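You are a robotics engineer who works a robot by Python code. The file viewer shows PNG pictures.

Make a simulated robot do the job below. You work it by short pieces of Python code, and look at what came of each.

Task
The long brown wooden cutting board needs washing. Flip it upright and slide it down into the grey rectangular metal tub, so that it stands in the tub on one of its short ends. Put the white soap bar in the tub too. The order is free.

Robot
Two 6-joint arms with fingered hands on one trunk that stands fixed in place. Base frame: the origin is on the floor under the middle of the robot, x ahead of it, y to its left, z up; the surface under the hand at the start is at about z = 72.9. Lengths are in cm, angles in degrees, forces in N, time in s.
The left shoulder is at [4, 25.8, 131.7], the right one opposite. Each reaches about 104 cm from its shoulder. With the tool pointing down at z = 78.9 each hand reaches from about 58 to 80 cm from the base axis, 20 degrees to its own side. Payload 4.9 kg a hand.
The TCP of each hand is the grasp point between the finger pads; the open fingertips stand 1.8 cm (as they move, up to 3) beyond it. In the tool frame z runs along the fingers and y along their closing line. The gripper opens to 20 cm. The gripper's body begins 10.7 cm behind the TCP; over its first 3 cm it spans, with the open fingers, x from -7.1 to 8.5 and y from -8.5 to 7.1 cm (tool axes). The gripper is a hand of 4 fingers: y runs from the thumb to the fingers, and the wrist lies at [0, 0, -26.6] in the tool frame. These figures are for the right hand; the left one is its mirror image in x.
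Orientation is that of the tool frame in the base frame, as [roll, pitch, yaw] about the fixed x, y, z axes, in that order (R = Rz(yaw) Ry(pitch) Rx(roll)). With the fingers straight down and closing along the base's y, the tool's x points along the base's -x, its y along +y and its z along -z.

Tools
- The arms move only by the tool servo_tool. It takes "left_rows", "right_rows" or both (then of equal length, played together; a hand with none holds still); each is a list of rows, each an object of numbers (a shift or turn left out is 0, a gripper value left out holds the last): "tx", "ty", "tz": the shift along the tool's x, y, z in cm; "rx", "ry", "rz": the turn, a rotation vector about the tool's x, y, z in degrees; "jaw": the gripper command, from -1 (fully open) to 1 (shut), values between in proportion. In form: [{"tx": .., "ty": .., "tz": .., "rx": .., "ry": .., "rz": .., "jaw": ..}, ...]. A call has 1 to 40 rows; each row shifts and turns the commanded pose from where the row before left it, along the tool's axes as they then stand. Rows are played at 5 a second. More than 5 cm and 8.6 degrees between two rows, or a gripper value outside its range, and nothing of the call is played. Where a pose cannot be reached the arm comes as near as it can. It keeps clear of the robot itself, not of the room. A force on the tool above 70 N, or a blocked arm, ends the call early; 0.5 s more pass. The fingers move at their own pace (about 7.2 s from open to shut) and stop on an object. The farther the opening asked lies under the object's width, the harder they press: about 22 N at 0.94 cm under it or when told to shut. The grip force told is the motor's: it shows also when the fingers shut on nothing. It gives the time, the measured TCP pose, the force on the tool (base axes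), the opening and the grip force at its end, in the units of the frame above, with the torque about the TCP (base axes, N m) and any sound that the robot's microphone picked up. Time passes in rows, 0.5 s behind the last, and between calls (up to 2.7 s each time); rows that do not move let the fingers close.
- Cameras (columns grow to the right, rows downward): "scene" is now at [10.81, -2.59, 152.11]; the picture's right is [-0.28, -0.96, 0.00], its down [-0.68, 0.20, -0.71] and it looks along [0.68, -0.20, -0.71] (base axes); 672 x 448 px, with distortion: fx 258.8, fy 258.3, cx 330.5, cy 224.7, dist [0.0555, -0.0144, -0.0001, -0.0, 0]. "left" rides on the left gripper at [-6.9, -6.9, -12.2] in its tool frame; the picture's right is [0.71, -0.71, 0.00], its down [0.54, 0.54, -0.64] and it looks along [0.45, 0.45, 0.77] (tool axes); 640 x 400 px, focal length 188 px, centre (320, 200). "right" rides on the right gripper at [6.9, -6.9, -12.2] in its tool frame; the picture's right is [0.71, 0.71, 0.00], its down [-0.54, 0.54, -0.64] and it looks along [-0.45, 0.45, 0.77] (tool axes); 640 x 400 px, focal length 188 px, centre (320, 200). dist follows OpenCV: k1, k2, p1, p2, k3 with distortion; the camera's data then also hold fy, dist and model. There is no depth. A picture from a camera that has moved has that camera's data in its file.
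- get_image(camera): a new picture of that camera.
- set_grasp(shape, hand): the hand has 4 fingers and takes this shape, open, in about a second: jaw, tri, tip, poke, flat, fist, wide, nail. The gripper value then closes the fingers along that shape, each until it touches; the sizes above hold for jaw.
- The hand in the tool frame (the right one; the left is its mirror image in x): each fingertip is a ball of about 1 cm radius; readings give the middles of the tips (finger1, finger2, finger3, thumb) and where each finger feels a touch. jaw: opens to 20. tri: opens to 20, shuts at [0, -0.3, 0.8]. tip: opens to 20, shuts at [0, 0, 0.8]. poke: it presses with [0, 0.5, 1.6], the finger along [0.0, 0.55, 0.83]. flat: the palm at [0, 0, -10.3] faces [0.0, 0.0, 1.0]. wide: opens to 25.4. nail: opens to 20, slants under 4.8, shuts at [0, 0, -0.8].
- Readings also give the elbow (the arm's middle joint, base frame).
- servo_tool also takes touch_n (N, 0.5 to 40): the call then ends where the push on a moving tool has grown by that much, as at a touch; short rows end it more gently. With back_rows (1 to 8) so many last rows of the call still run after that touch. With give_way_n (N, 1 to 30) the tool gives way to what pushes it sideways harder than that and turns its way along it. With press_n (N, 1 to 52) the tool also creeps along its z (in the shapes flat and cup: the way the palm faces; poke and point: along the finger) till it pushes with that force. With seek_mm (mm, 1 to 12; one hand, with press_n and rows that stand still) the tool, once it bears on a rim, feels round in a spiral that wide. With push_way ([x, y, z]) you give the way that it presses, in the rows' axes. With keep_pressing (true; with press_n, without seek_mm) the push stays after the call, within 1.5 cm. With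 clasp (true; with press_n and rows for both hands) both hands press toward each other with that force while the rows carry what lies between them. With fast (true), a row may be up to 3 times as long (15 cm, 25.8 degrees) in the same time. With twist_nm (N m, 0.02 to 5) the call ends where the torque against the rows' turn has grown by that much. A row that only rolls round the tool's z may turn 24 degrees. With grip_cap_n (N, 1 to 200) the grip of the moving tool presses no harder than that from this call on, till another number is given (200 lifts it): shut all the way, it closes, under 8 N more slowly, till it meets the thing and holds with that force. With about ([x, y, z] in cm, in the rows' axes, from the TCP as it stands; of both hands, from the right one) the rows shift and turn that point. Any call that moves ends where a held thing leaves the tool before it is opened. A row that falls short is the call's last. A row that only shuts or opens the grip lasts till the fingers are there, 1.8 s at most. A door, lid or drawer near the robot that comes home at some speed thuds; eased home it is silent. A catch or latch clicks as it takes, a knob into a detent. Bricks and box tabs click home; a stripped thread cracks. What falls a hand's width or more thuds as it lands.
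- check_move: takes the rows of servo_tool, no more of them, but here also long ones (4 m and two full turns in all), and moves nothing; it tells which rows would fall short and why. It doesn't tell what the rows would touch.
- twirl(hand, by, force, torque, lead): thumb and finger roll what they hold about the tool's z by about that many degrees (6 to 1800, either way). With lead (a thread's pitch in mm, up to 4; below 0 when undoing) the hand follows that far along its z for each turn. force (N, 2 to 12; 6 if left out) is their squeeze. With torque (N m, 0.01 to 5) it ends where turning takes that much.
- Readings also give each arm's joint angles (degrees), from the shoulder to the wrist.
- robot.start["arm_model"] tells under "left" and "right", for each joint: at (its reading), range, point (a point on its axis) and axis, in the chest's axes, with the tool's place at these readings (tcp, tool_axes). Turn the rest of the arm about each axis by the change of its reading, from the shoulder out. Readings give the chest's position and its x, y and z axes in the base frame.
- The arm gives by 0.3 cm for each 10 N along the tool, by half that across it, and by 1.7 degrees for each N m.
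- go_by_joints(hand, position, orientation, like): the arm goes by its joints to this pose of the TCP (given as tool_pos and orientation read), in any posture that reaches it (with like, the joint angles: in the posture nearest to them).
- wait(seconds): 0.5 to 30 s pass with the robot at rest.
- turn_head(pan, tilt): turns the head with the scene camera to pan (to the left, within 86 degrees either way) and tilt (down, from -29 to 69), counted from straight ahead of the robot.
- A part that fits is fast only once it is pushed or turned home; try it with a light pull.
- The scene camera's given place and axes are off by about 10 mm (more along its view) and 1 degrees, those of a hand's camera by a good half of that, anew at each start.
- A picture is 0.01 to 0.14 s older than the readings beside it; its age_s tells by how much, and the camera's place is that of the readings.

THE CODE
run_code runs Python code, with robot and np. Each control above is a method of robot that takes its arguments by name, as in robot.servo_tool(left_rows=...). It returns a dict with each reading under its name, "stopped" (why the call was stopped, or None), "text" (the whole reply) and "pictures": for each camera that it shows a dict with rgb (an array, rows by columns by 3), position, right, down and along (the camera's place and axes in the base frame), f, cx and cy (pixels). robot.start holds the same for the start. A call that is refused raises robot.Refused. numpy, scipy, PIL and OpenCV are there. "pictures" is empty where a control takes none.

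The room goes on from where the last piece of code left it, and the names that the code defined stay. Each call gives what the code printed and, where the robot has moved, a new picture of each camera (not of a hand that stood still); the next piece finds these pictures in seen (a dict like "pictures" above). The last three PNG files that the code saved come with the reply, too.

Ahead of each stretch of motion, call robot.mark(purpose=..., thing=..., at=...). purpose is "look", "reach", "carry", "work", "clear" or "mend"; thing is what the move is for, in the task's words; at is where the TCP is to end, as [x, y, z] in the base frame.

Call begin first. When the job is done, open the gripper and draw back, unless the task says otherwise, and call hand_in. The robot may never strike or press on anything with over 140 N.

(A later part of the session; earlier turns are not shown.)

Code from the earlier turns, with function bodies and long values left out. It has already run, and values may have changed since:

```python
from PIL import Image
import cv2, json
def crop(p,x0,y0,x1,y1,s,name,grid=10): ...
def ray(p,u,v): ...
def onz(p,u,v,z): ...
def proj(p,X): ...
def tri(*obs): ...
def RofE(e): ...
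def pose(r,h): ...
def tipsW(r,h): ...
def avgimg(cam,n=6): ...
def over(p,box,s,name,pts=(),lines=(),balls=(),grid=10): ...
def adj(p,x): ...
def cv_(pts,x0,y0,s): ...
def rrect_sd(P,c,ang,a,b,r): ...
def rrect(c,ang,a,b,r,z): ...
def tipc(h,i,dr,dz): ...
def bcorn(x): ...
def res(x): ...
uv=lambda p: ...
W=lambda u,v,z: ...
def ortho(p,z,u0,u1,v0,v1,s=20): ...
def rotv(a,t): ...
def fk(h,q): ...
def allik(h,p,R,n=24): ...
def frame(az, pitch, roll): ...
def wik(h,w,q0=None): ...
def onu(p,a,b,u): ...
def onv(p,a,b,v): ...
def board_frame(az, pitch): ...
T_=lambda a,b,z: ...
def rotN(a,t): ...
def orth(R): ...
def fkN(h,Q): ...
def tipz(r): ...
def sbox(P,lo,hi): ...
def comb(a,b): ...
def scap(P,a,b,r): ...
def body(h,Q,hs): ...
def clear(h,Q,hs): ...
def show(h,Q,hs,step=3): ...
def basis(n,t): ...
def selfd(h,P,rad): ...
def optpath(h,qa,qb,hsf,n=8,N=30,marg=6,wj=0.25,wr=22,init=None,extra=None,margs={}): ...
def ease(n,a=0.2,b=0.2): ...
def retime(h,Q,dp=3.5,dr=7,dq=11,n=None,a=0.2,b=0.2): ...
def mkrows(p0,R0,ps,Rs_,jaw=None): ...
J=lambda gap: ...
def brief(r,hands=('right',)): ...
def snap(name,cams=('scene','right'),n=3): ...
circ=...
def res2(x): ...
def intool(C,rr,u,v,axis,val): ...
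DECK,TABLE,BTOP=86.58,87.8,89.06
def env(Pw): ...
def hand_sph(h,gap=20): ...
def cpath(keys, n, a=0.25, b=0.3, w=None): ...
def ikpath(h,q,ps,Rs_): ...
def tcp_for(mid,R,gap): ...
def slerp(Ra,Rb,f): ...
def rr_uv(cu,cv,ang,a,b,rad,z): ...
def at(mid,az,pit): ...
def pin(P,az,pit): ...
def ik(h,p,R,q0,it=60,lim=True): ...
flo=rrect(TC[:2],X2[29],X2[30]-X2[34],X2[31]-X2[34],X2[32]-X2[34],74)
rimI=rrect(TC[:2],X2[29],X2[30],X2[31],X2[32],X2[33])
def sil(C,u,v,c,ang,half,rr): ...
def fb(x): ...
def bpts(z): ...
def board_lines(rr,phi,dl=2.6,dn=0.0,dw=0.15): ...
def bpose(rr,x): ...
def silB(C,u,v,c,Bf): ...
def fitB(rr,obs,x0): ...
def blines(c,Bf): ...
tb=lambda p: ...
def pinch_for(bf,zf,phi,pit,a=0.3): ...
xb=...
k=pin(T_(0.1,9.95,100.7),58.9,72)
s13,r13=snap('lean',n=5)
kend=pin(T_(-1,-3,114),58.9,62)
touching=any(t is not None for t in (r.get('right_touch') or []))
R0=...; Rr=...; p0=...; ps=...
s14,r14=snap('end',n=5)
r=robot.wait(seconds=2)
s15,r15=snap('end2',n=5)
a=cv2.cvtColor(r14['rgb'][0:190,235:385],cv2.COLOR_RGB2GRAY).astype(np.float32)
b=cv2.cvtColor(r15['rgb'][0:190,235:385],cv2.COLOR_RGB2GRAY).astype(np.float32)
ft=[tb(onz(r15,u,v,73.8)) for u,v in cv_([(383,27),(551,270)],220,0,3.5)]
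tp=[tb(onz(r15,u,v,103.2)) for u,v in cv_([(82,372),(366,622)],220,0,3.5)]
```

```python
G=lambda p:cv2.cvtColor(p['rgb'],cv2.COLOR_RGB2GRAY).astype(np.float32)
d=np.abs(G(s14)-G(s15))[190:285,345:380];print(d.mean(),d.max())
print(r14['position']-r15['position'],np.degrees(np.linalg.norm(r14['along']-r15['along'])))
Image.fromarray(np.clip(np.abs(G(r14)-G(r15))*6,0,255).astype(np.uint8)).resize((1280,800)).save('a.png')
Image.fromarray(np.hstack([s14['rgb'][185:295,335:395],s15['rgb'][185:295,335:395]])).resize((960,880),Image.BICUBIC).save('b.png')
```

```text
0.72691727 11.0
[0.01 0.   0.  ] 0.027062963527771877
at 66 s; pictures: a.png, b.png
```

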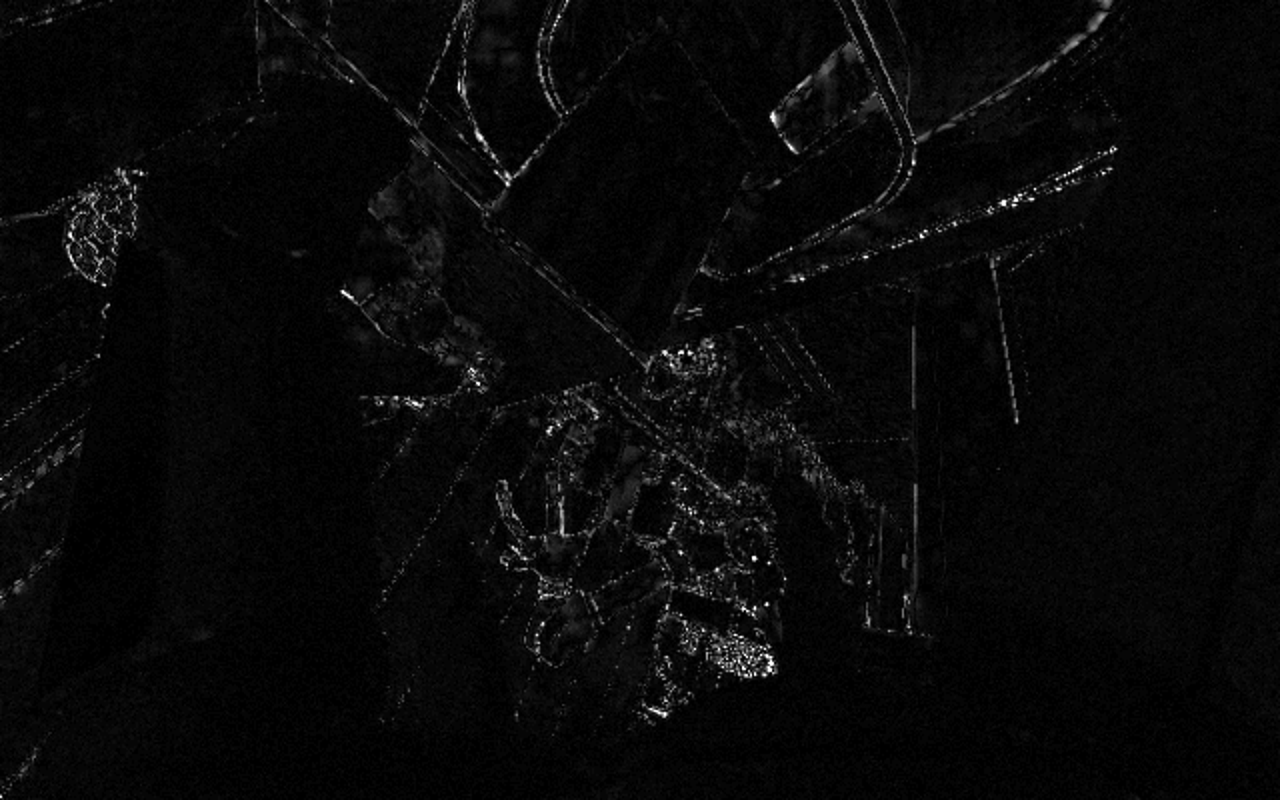

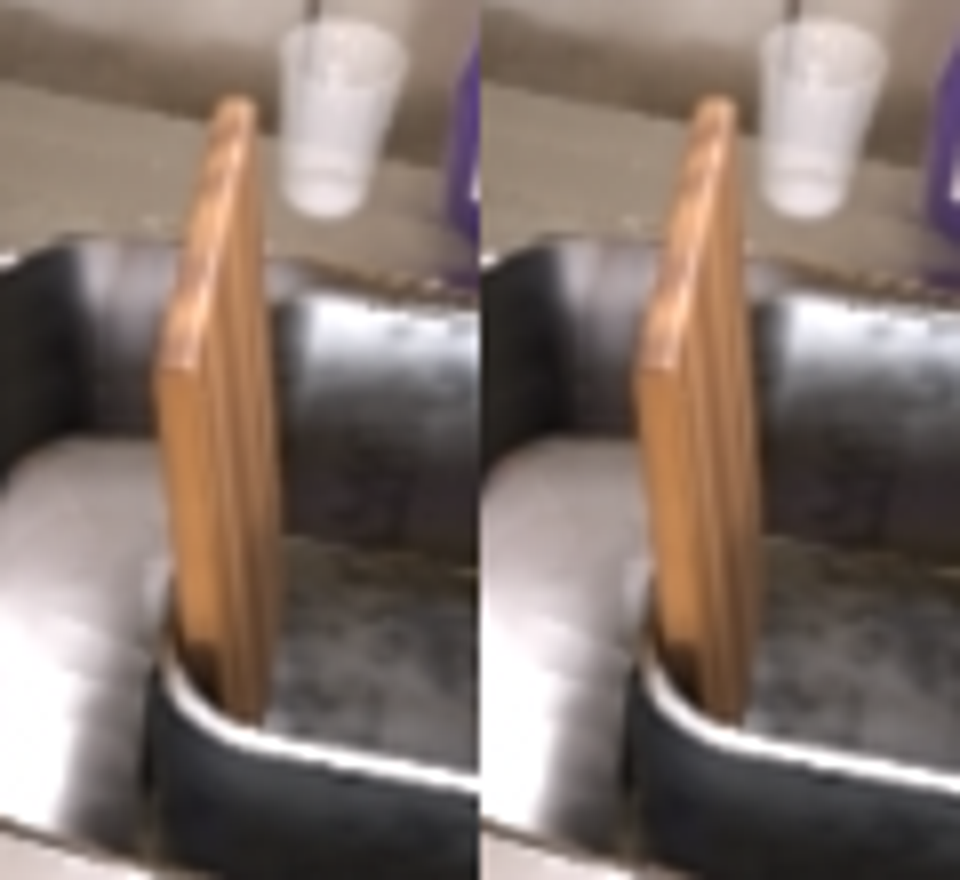

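Request:
hand_in()

```text
Handed in.
```

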